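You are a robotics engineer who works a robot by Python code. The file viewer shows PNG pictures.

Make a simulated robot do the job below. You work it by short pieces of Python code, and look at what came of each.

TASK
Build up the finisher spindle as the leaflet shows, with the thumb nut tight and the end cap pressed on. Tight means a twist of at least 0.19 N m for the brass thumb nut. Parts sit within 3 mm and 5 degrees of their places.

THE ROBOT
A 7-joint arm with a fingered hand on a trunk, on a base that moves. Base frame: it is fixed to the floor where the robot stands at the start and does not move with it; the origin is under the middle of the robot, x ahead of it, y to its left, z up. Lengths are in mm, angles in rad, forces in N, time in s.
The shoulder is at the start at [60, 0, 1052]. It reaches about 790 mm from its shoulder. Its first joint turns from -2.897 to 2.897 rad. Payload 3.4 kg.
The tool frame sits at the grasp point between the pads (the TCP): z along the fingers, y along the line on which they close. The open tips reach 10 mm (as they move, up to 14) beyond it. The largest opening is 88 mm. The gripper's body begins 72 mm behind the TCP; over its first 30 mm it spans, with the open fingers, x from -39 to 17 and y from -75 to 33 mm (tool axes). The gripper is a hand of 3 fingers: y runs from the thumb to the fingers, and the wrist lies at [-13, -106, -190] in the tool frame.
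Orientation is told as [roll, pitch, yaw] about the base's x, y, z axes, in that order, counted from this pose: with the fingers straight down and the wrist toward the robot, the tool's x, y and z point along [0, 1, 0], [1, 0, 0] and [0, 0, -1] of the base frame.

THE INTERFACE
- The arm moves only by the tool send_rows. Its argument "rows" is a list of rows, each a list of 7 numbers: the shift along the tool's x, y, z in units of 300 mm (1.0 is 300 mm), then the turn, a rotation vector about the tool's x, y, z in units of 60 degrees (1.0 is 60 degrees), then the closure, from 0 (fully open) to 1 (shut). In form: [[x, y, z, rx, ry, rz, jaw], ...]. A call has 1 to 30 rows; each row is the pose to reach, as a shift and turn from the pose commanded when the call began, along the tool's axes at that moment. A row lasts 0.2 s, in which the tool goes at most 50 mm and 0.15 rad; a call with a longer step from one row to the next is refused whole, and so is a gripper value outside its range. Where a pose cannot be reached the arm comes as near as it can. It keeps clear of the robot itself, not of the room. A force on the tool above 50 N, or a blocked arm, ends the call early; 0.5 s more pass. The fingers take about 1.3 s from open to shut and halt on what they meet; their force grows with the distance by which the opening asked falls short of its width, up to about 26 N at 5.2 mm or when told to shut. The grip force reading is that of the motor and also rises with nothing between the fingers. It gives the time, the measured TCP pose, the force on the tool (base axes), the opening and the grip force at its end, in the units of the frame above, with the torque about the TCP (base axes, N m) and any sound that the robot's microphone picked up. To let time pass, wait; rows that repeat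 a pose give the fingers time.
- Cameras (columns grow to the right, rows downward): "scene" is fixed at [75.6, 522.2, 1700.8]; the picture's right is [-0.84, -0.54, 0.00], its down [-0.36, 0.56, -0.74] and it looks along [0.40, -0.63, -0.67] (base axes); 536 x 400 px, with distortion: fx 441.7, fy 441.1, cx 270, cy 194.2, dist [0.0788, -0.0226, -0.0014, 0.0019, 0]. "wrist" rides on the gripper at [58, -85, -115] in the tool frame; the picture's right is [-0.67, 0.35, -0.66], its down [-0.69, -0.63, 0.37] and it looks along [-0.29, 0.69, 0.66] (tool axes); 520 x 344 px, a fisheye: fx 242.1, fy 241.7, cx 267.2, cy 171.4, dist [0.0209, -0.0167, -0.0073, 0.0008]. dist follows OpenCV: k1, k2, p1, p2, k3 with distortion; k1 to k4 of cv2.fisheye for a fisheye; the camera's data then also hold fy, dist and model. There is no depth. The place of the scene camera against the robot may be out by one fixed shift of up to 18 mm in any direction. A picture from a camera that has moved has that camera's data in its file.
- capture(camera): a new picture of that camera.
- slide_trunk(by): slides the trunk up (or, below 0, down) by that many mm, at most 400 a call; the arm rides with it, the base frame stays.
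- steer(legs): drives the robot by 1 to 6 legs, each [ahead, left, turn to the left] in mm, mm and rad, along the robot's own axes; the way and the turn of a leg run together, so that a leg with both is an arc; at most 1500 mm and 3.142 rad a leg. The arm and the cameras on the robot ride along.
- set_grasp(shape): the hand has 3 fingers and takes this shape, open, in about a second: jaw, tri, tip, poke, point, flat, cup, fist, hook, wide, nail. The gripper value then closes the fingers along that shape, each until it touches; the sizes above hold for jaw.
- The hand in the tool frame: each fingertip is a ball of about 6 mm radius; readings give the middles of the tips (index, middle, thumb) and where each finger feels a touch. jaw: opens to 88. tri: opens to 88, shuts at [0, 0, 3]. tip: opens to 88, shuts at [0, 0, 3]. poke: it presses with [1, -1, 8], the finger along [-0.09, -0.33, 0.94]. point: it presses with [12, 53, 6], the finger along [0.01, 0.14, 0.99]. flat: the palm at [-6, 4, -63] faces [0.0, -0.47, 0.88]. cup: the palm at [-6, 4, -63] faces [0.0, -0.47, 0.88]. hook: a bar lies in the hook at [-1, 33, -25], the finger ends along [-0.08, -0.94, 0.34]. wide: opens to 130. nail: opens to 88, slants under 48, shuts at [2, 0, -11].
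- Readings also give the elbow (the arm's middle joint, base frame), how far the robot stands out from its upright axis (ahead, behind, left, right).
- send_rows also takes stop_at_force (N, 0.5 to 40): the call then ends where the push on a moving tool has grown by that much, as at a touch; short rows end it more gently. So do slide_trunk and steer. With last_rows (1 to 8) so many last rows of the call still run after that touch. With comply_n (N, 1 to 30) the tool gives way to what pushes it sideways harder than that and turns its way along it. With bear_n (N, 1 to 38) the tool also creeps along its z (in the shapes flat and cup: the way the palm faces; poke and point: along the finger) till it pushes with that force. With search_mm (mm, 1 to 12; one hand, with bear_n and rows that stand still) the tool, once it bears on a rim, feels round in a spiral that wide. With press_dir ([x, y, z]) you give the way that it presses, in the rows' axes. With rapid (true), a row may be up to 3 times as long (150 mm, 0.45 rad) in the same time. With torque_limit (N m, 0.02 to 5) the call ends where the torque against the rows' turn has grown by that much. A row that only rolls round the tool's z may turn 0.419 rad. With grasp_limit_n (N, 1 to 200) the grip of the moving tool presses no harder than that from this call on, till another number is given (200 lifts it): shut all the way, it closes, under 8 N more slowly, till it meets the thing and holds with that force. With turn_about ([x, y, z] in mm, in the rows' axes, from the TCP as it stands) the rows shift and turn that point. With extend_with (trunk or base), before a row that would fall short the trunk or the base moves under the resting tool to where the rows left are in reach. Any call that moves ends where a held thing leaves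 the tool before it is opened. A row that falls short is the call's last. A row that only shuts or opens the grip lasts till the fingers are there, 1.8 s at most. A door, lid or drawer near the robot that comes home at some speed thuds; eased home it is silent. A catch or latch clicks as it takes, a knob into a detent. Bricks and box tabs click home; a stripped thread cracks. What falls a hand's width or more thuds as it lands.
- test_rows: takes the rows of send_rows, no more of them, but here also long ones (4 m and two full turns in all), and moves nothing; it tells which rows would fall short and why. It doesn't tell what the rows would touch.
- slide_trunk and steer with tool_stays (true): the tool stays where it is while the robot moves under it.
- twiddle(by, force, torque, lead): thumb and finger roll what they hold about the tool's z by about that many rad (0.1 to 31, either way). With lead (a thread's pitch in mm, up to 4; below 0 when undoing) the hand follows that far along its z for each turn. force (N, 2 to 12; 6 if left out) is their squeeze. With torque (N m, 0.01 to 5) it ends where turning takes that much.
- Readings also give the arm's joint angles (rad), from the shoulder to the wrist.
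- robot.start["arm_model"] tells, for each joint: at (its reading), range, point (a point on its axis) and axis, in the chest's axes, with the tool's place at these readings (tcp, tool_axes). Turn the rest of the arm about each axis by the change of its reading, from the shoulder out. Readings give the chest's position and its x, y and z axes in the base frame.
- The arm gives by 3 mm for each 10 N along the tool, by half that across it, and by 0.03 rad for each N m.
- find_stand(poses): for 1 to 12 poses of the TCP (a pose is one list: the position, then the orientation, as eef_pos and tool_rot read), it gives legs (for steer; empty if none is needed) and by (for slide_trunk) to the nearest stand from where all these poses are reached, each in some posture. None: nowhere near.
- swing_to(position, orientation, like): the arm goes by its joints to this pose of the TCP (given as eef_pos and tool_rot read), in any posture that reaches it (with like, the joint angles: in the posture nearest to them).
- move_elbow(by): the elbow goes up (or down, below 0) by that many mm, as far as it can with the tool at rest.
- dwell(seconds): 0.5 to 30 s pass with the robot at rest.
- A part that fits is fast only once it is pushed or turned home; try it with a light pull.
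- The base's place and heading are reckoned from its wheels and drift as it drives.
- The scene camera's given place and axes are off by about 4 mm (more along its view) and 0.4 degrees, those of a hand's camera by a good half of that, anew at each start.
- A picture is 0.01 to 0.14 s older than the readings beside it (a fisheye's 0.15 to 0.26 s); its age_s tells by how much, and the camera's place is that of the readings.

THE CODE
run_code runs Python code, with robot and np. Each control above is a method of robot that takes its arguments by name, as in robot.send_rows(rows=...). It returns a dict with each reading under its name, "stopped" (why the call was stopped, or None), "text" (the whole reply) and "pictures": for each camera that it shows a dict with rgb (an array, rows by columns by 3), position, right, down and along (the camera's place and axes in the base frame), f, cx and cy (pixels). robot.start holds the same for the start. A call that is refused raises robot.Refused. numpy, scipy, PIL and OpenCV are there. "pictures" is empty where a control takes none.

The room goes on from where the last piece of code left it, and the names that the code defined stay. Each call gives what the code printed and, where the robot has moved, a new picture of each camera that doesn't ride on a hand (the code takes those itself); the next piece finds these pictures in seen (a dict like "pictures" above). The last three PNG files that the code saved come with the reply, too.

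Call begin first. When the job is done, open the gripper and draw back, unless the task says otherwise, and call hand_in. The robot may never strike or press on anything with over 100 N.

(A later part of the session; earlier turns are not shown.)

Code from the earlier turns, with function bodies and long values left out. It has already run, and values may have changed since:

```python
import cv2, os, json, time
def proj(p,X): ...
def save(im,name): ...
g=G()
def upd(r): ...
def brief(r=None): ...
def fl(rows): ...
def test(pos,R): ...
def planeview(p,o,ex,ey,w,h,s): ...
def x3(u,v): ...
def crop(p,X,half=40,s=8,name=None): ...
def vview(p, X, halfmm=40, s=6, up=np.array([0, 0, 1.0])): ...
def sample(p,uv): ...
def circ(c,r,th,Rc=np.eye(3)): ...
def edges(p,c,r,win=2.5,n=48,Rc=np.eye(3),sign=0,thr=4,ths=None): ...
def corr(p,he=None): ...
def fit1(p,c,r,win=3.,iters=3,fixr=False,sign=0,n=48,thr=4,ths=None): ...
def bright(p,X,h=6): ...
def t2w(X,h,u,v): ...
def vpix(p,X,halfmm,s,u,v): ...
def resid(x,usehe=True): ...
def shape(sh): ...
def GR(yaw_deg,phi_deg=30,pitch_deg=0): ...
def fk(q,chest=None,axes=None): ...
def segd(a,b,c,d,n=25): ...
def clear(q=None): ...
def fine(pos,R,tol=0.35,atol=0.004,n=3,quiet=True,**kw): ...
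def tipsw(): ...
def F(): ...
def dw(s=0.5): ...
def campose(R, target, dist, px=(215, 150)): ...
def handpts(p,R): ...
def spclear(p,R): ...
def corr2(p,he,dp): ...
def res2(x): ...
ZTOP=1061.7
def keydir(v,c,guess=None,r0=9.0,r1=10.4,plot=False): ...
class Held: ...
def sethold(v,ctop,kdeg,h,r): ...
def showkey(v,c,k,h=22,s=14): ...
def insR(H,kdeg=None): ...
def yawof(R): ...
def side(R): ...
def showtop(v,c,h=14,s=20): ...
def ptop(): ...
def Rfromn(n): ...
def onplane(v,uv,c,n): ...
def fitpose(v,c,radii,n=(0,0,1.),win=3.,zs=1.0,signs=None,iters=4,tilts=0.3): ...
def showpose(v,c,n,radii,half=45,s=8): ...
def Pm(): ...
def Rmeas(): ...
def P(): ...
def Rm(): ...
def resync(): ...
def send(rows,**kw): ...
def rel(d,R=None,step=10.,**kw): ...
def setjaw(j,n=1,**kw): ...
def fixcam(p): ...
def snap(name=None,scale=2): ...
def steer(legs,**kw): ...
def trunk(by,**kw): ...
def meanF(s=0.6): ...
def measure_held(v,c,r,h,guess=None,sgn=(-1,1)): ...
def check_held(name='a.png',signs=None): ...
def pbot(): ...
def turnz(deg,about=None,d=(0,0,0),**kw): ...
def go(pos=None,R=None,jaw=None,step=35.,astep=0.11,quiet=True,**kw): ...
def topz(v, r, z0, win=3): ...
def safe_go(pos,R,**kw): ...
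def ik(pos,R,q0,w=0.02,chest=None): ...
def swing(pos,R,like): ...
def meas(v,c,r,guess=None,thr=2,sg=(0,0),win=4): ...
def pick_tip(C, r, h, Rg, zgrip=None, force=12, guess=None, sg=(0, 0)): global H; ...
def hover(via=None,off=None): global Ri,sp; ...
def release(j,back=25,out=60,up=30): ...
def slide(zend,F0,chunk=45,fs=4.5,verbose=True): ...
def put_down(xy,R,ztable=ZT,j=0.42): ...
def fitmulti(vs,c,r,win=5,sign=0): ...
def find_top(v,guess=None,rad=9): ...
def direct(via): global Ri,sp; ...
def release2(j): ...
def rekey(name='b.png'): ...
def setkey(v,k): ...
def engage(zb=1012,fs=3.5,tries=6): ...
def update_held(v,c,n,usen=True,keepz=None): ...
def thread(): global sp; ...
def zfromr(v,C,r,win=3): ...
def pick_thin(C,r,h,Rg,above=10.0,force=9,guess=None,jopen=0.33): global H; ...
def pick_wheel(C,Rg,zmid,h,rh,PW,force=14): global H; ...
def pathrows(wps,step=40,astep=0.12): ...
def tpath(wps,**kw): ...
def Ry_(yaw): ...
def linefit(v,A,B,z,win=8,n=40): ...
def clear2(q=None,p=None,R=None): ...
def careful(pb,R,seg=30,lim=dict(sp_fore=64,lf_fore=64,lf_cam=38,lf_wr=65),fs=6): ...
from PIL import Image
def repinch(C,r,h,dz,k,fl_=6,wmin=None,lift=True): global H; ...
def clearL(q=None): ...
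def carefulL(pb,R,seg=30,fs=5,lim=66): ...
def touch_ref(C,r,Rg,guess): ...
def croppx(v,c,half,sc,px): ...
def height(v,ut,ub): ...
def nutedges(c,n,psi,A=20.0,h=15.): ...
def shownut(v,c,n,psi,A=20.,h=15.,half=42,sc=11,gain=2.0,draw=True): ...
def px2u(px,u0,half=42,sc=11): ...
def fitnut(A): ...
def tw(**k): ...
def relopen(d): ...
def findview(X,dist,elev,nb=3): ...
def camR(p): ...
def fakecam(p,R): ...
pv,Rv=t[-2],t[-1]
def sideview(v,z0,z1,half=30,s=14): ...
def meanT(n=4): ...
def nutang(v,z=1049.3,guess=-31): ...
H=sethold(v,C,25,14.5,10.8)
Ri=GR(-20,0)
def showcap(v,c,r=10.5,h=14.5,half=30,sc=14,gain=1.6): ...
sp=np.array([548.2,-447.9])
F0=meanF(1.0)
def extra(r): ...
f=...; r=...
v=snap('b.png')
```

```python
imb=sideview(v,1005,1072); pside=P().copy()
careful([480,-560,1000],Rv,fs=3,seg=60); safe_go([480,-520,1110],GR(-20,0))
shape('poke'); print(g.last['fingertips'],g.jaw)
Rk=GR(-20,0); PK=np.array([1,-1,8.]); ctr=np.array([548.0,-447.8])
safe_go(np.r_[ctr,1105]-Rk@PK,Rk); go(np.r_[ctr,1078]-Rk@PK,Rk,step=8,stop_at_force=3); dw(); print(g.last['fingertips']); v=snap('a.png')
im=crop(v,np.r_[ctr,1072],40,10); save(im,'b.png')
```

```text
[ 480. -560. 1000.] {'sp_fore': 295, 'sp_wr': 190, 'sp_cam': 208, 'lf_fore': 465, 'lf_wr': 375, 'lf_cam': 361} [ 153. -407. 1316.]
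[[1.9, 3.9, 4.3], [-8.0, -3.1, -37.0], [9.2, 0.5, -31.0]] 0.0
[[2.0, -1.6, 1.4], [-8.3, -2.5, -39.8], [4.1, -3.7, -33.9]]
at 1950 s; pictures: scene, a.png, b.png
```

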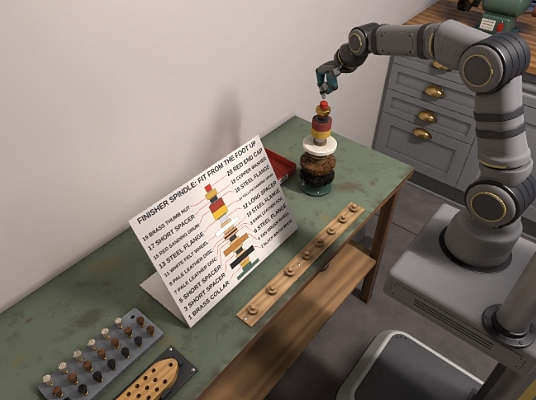

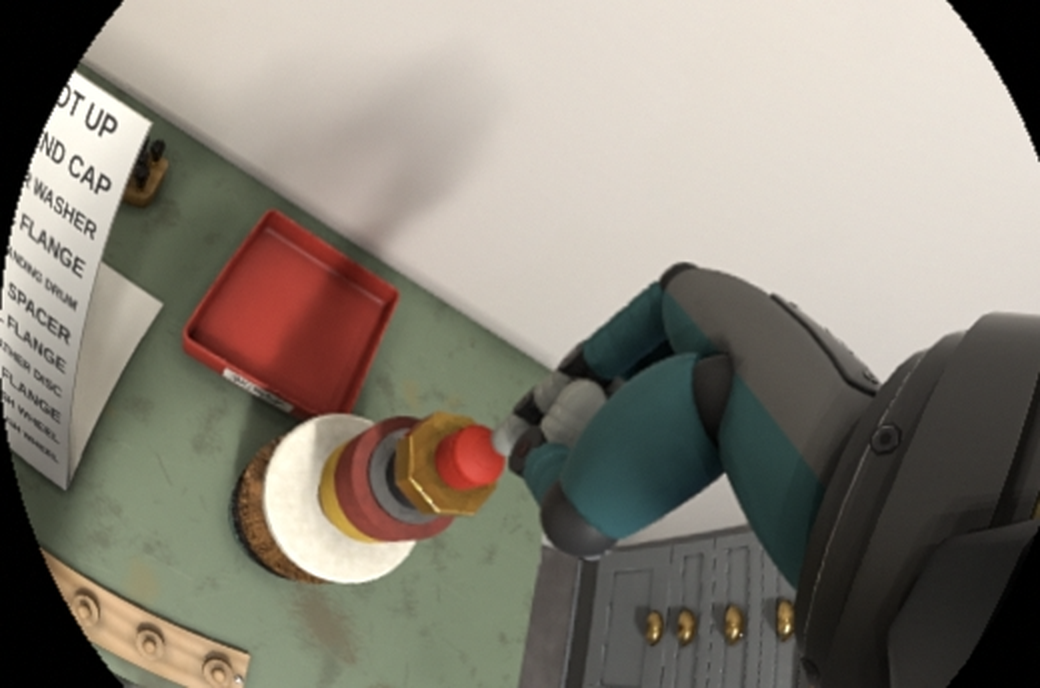

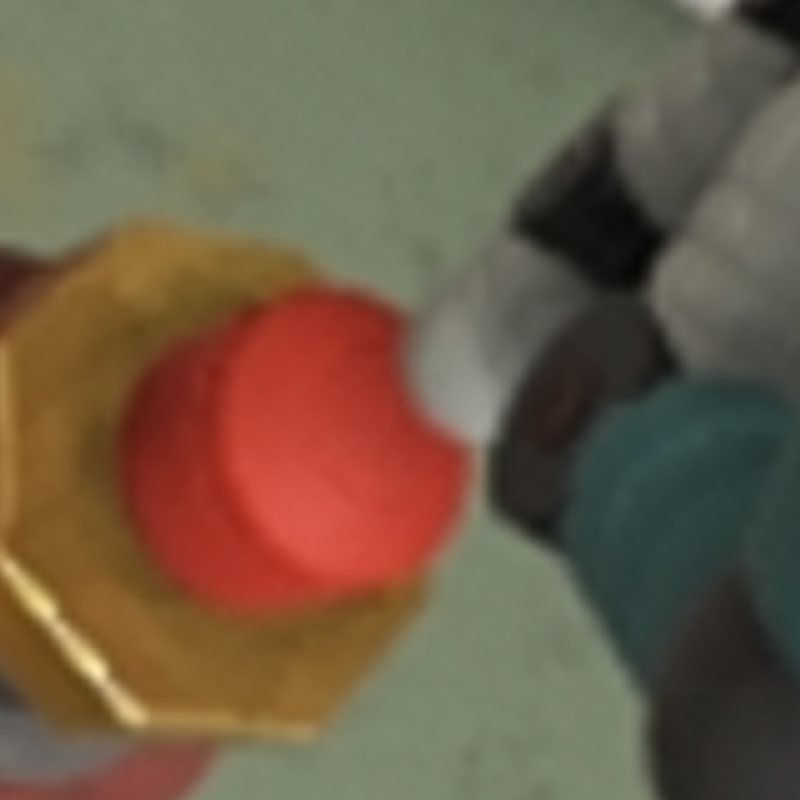

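```python
rel(Rk@np.array([-0.8,0.5,0]))
r=rel([0,0,-12],step=0.8,stop_at_force=2); f=meanF(); print(round(Pm()[2]-8,1),f,g.last.get('touch'))
for i in range(14):
    r=rel([0,0,-1.0],step=0.5); e=extra(r); f=meanF(0.5); e+=extra(g.last); print(round(Pm()[2]-8,1),f,g.last['fingertips'][0],e)
    if f[2]>17 or np.linalg.norm(f[:2])>7: break
r=rel([0,0,12],step=2); print(extra(r)); rel([0,0,30],step=12)
shape('tip')
safe_go([480,-520,1100],GR(-20,5)); careful([480,-560,990],Rv,fs=3,seg=60); careful(pside,Rv,fs=3); dw(); v=snap('b.png')
save(np.hstack([imb,sideview(v,1005,1072)]),'a.png')
```

```text
[stop] [549.2, -448.0, 1079.1] [-0.3, 0.1, 1.5] stopped in row 15: the force on the tool changed by as much as was asked; t
1071.0 [ 0.1 -0.1  1.2] [[2.4, 3.3, 8.1], None, None]
1068.9 [ 1.7 -0.5  1.4] [2.2, 1.3, 3.0] []
1070.2 [ 0.8 -1.2  4.2] [1.0, 3.2, 2.9] []
1069.6 [ 2.6 -2.4  6.3] [1.9, 1.1, 3.4] []
1070.0 [ 5.  -2.4  6.8] [1.9, 1.1, 3.4] []
1069.9 [ 5.  -1.7  7.8] [1.9, 1.1, 3.4] []
1069.5 [ 6.  -3.3  9.5] [1.8, 0.3, 2.8] []
1069.6 [ 5.  -2.1 11.3] [2.4, 0.0, 2.3] []
1069.9 [ 4.2 -1.4 13.2] [2.2, -0.4, 3.6] []
1069.4 [ 4.1 -2.5 13.5] [2.7, -0.3, 2.0] []
1069.3 [ 4.7 -2.3 14.9] [2.2, -0.4, 2.2] []
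1068.6 [ 1.  -1.5 16.6] [0.9, 1.9, 3.6] []
1068.6 [-0.1  0.2 18.3] [0.8, 2.0, 3.1] []
!! short [-1.12 -0.06 -7.68] chest axes: [[0.9977, -0.068, 0.0002], [0.068, 0.9977, -0.0004], [-0.0002, 0.0004, 1.0]]
[]
[ 480. -560.  990.] {'sp_fore': 294, 'sp_wr': 190, 'sp_cam': 207, 'lf_fore': 463, 'lf_wr': 373, 'lf_cam': 358} [ 153. -413. 1313.]
[ 525. -556.  988.] {'sp_fore': 253, 'sp_wr': 157, 'sp_cam': 163, 'lf_fore': 431, 'lf_wr': 348, 'lf_cam': 326} [ 173. -420. 1299.]
at 1992 s; pictures: scene, b.png, a.png
```

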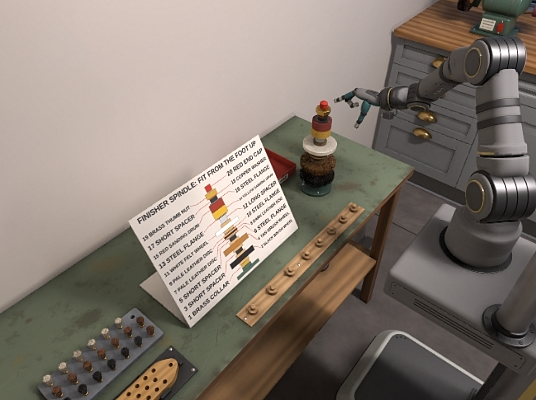

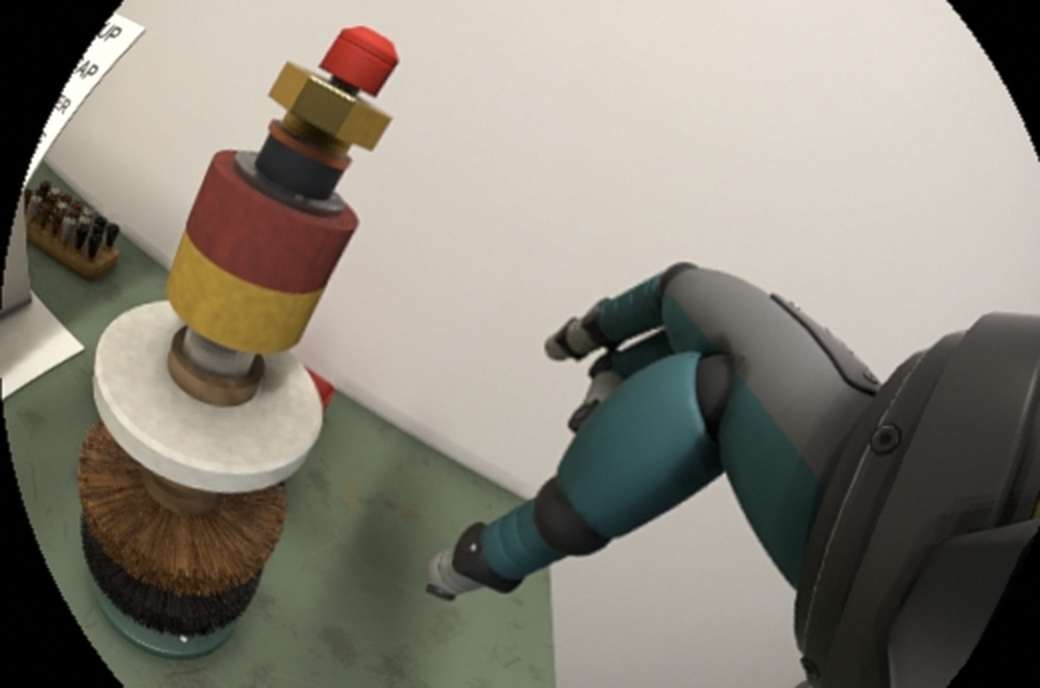

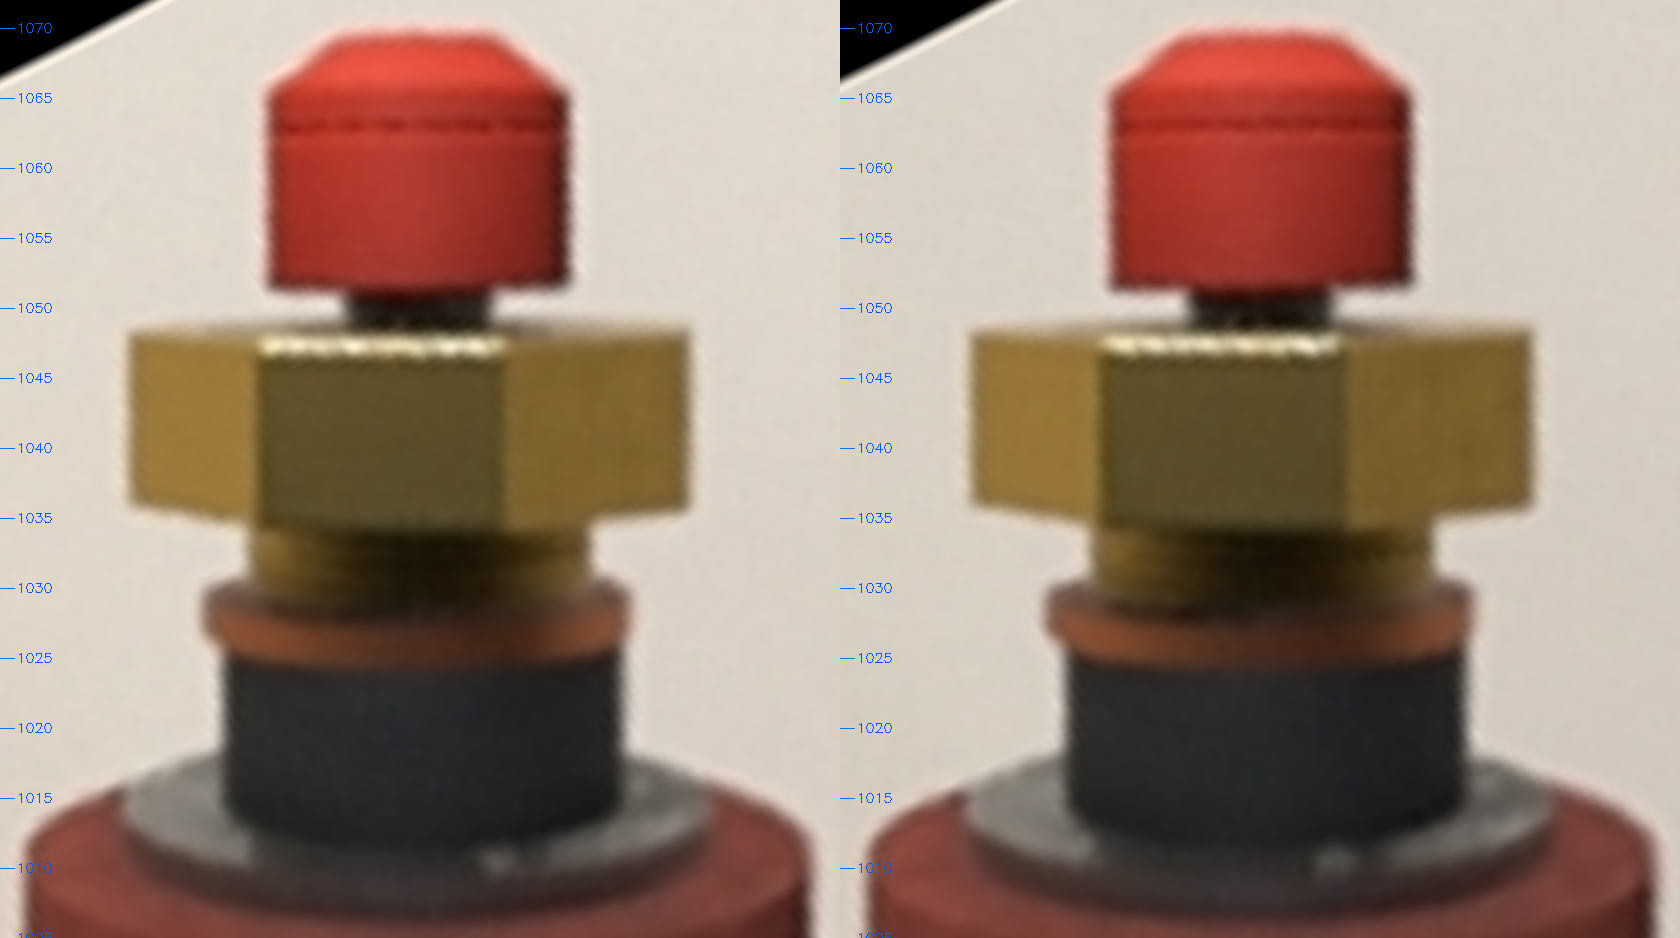

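```python
careful([470,-570,990],Rv,fs=3,seg=60)
Rz=GR(-10,15); print(test([400,-470,880],Rz))
careful([400,-470,880],Rz,fs=3,seg=60); dw(); v=snap('c.png'); print(v['position'])
imS=sideview(v,755,1085,half=75,s=3)
careful([400,-330,900],GR(-10,15),fs=3,seg=70); careful([400,-130,930],GR(-35,25),fs=3,seg=70); dw(); v2=snap('b.png')
# unwarp the leaflet's face
A=np.array([489,-258,760.]); up=np.array([635,-272,1026.])-A; lf=np.array([np.cos(np.radians(85.6)),np.sin(np.radians(85.6)),0])
L=np.linalg.norm(up); up/=L; s_=3.25
U,W=np.meshgrid(np.arange(425,-5,-1/s_),np.arange(L+0.1,0,-1/s_)); X=A+U.reshape(-1,1)*lf+W.reshape(-1,1)*up
uv=proj(v2,X).reshape(*U.shape,2).astype(np.float32); imL=cv2.remap(v2['rgb'],uv[...,0],uv[...,1],cv2.INTER_CUBIC)
imL=cv2.resize(imL,(int(imL.shape[1]*imS.shape[0]/imL.shape[0]),imS.shape[0]))
save(np.hstack([imS,imL]),'a.png')
```

```text
[ 470. -570.  990.] {'sp_fore': 307, 'sp_wr': 203, 'sp_cam': 219, 'lf_fore': 475, 'lf_wr': 385, 'lf_cam': 370} [ 151. -417. 1312.]
every row is in reach
fingertips at the last pose, as now bent (base frame): [[448.0, -477.0, 878.0], [394.0, -486.0, 916.0], [351.0, -460.0, 879.0]]
[ 400. -470.  880.] {'sp_fore': 269, 'sp_wr': 188, 'sp_cam': 229, 'lf_fore': 405, 'lf_wr': 308, 'lf_cam': 306} [ 163. -389. 1320.]
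[ 319.6  -426.   1008.78]
[ 400. -330.  900.] {'sp_fore': 274, 'sp_wr': 204, 'sp_cam': 280, 'lf_fore': 348, 'lf_wr': 232, 'lf_cam': 232} [ 134. -325. 1349.]
!! short [  1.59 -28.99  -5.09] chest axes: [[0.9977, -0.068, 0.0005], [0.068, 0.9977, -0.0005], [-0.0004, 0.0005, 1.0]]
!! short [  1.83 -75.09 -10.72] chest axes: [[0.9977, -0.068, 0.0005], [0.068, 0.9977, -0.0005], [-0.0004, 0.0005, 1.0]]
!! short [   4.36 -120.    -18.56] chest axes: [[0.9977, -0.068, 0.0005], [0.068, 0.9977, -0.0005], [-0.0004, 0.0005, 1.0]]
!! short [   5.7 -165.6  -26. ] chest axes: [[0.9977, -0.068, 0.0005], [0.068, 0.9977, -0.0005], [-0.0004, 0.0006, 1.0]]
[ 406. -296.  904.] {'sp_fore': 285, 'sp_wr': 220, 'sp_cam': 297, 'lf_fore': 339, 'lf_wr': 220, 'lf_cam': 220} [ 130. -311. 1351.]
at 2024 s; pictures: scene, c.png, b.png, a.png
```

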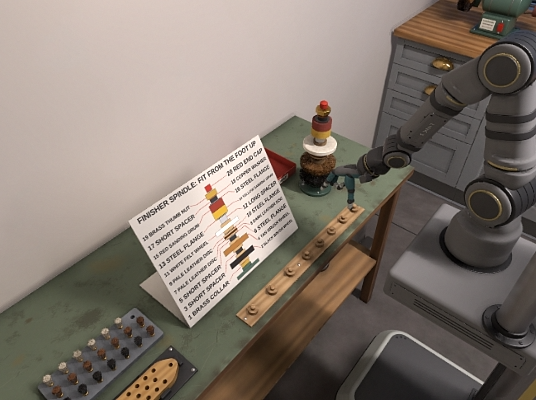

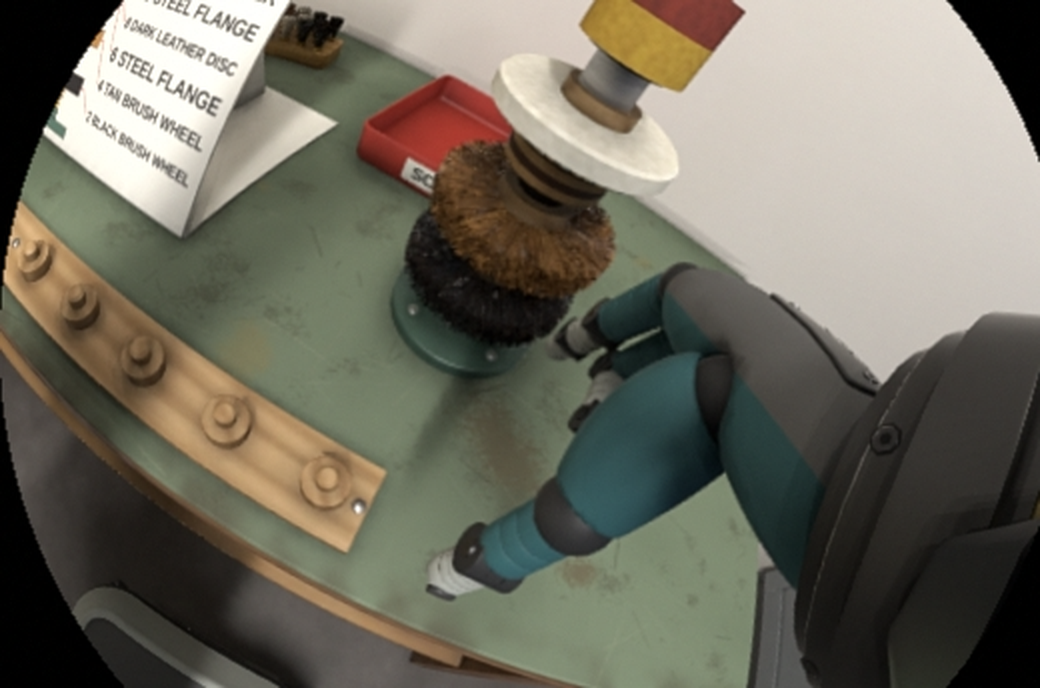

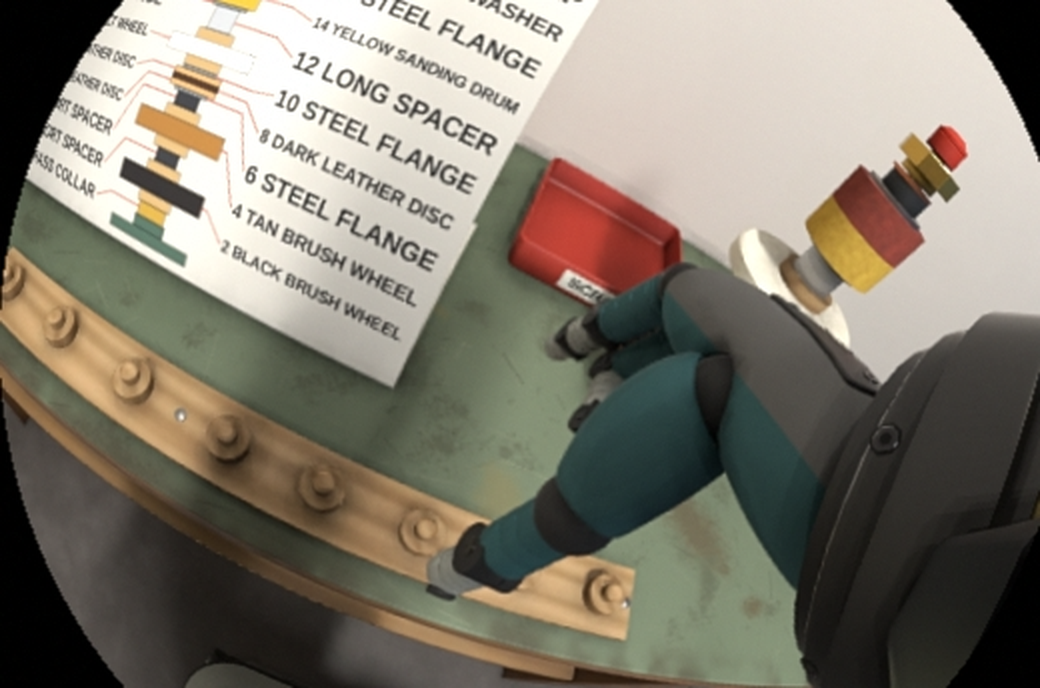

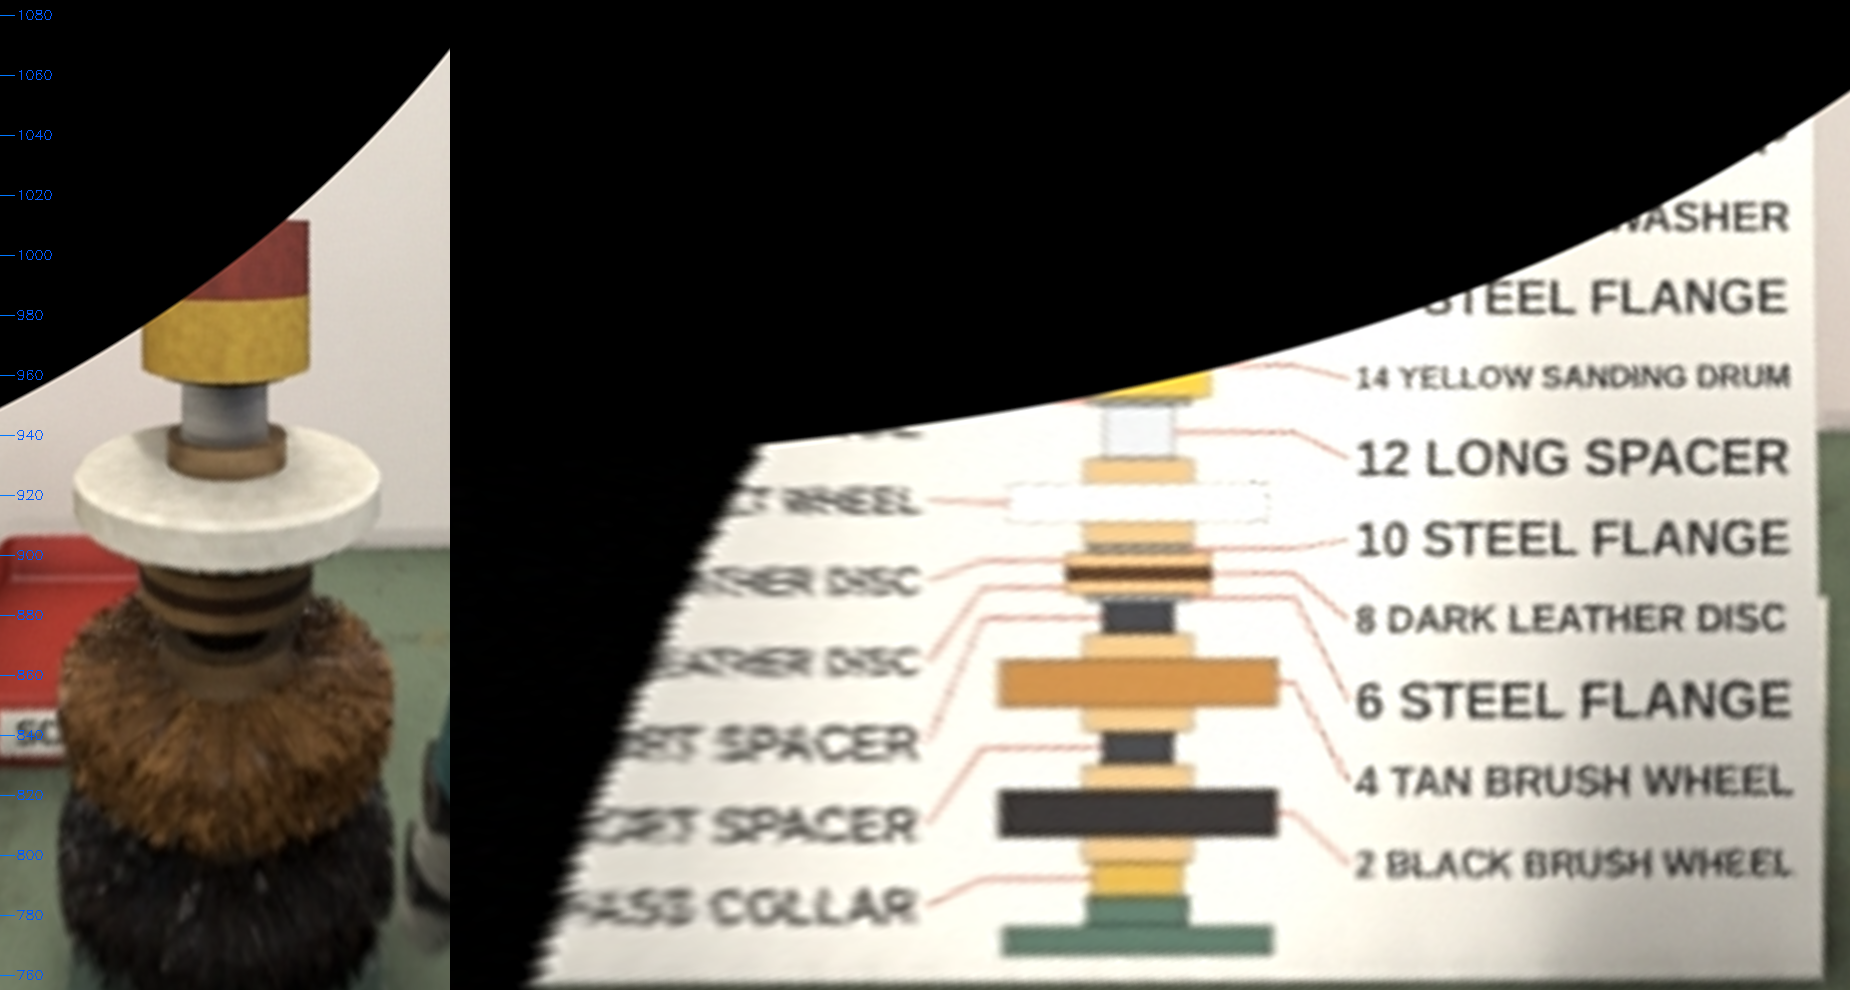

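```python
print(g.last['joint angles'])
for cand in ([440,-300,1000],[430,-330,1020],[430,-380,1020]):
    t=test(cand,GR(-10,20)); print(cand,t[:90])
    if t.startswith('every'): break
safe_go(cand,GR(-10,20)); print(g.last['joint angles'])
t=test([480,-130,990],GR(-25,25)); print(t[:120])
if t.startswith('every'): safe_go([480,-130,990],GR(-25,25))
dw(); v2=snap('b.png')
U,W=np.meshgrid(np.arange(300,130,-1/6),np.arange(285,150,-1/6)); X=A+U.reshape(-1,1)*lf+W.reshape(-1,1)*up
uv=proj(v2,X).reshape(*U.shape,2).astype(np.float32); save(cv2.remap(v2['rgb'],uv[...,0],uv[...,1],cv2.INTER_CUBIC),'a.png')
```

```text
[0.234, 0.157, 0.127, 2.562, 2.525, 0.302, -2.325]
[440, -300, 1000] every row is in reach
fingertips at the last pose, as now bent (base frame): [[487.0, -308
[0.408, -0.049, 0.243, 2.367, 1.127, 0.358, -0.923]
every row is in reach
fingertips at the last pose, as now bent (base frame): [[524.0, -149.0, 989.0], [467.0, -151.0, 10
at 2035 s; pictures: scene, b.png, a.png
```

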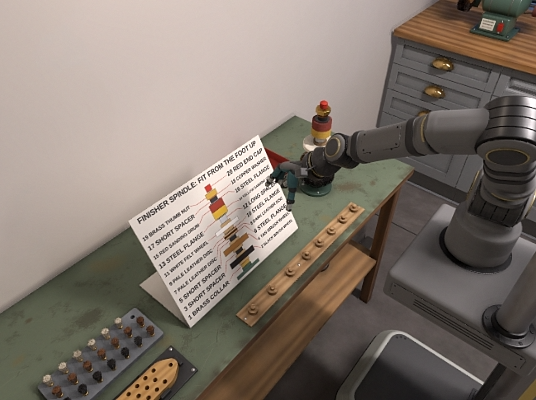

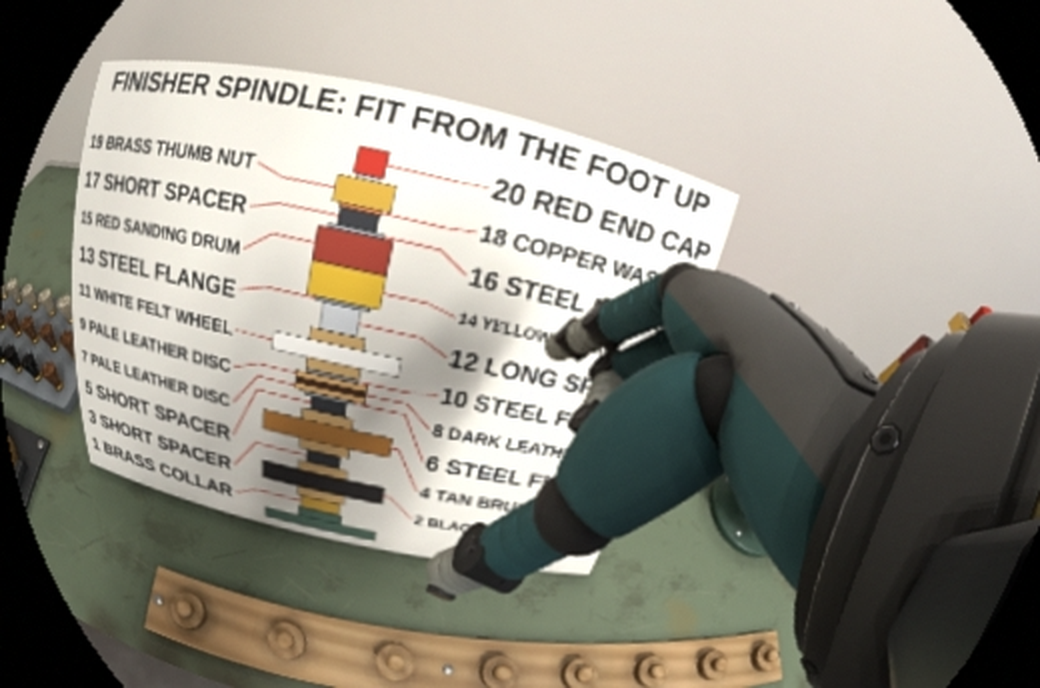

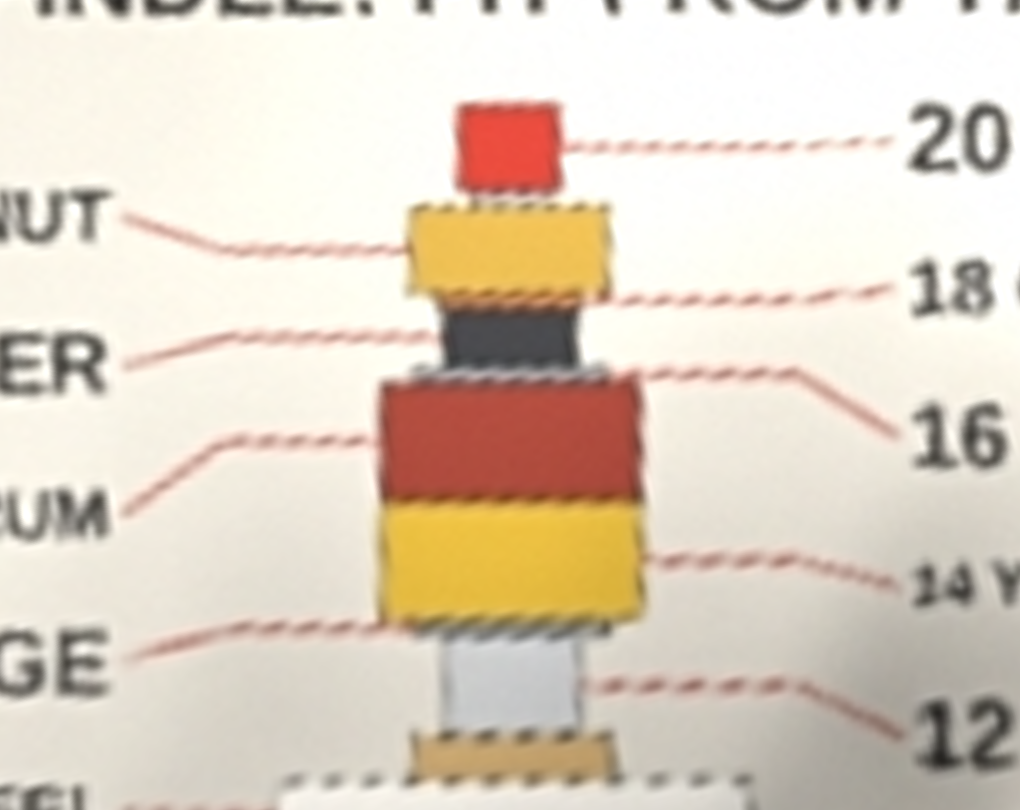

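```python
safe_go([450,-230,1100],GR(-15,15)); steer([[-110,0,0]]); dw(); print(P(),g.last['width'],g.last.get('touch'))
v=snap('b.png')
s=robot.capture(camera='scene'); Image.fromarray(s['pictures']['scene']['rgb']).resize((1340,1000),Image.BICUBIC).save('a.png')
```

```text
base [-111.9, -281.8, -0.07] None
[ 339.8 -219.9 1101.1] 80.1 None
at 2044 s; pictures: scene, b.png, a.png
```

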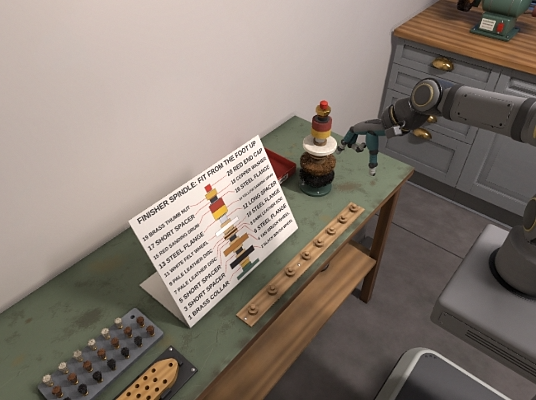

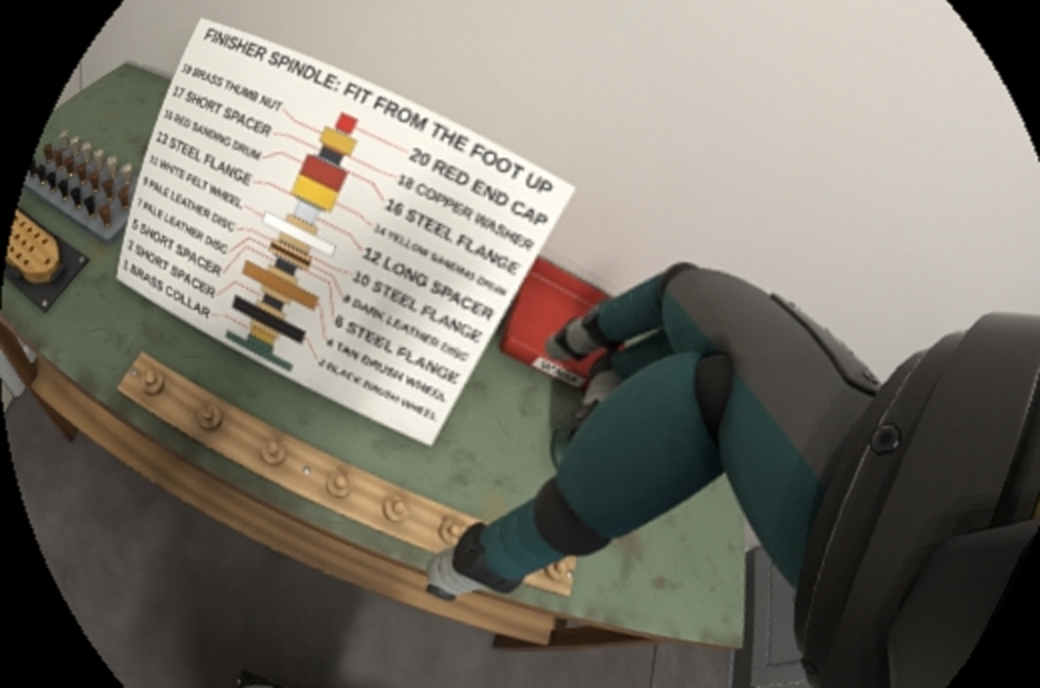

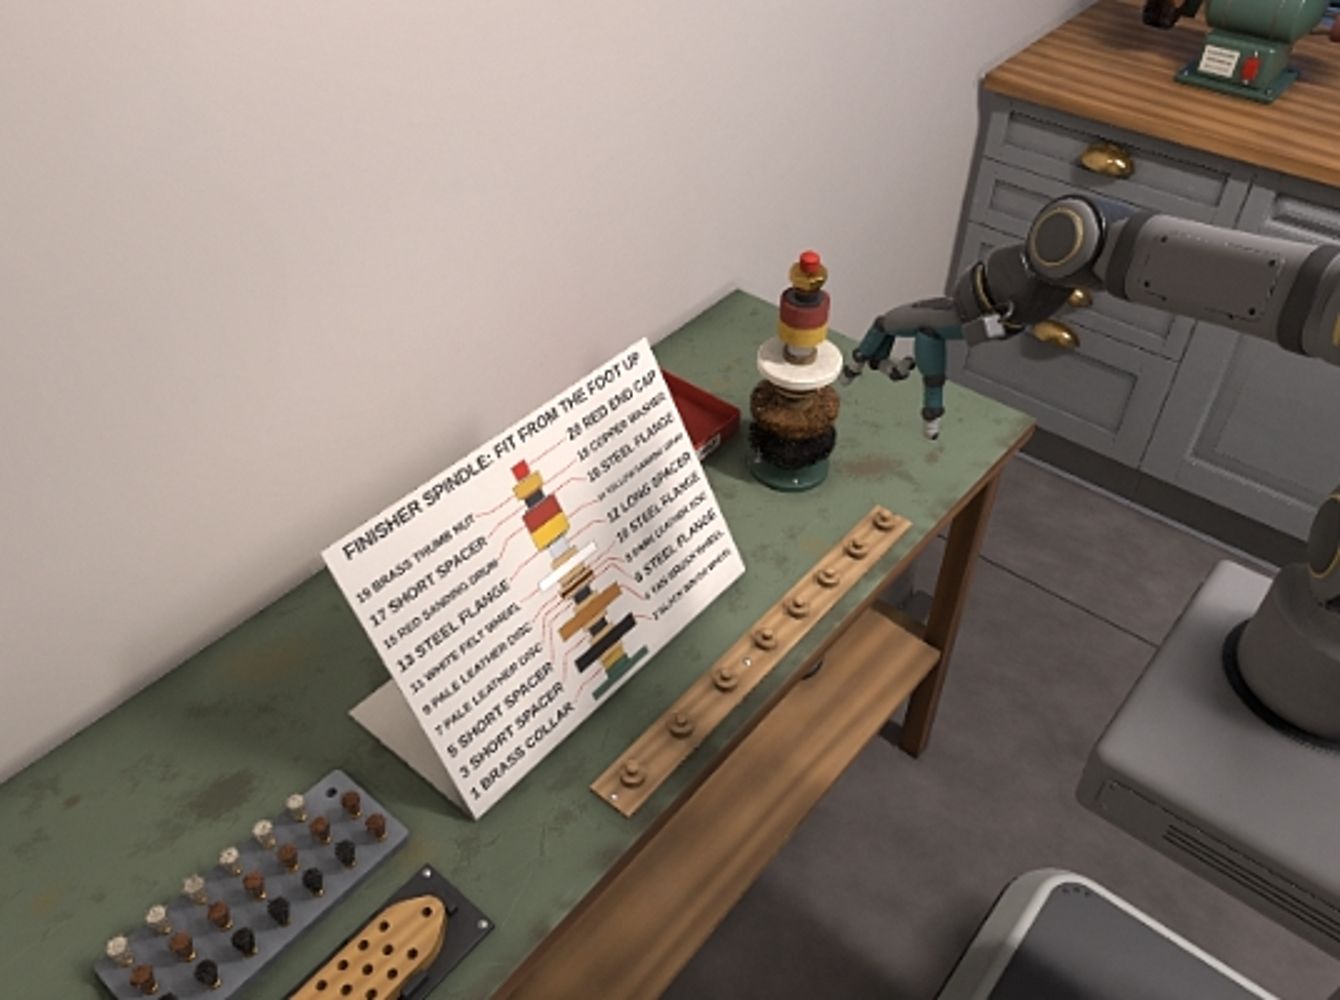

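Request:
hand_in()

```text
Handed in.
```

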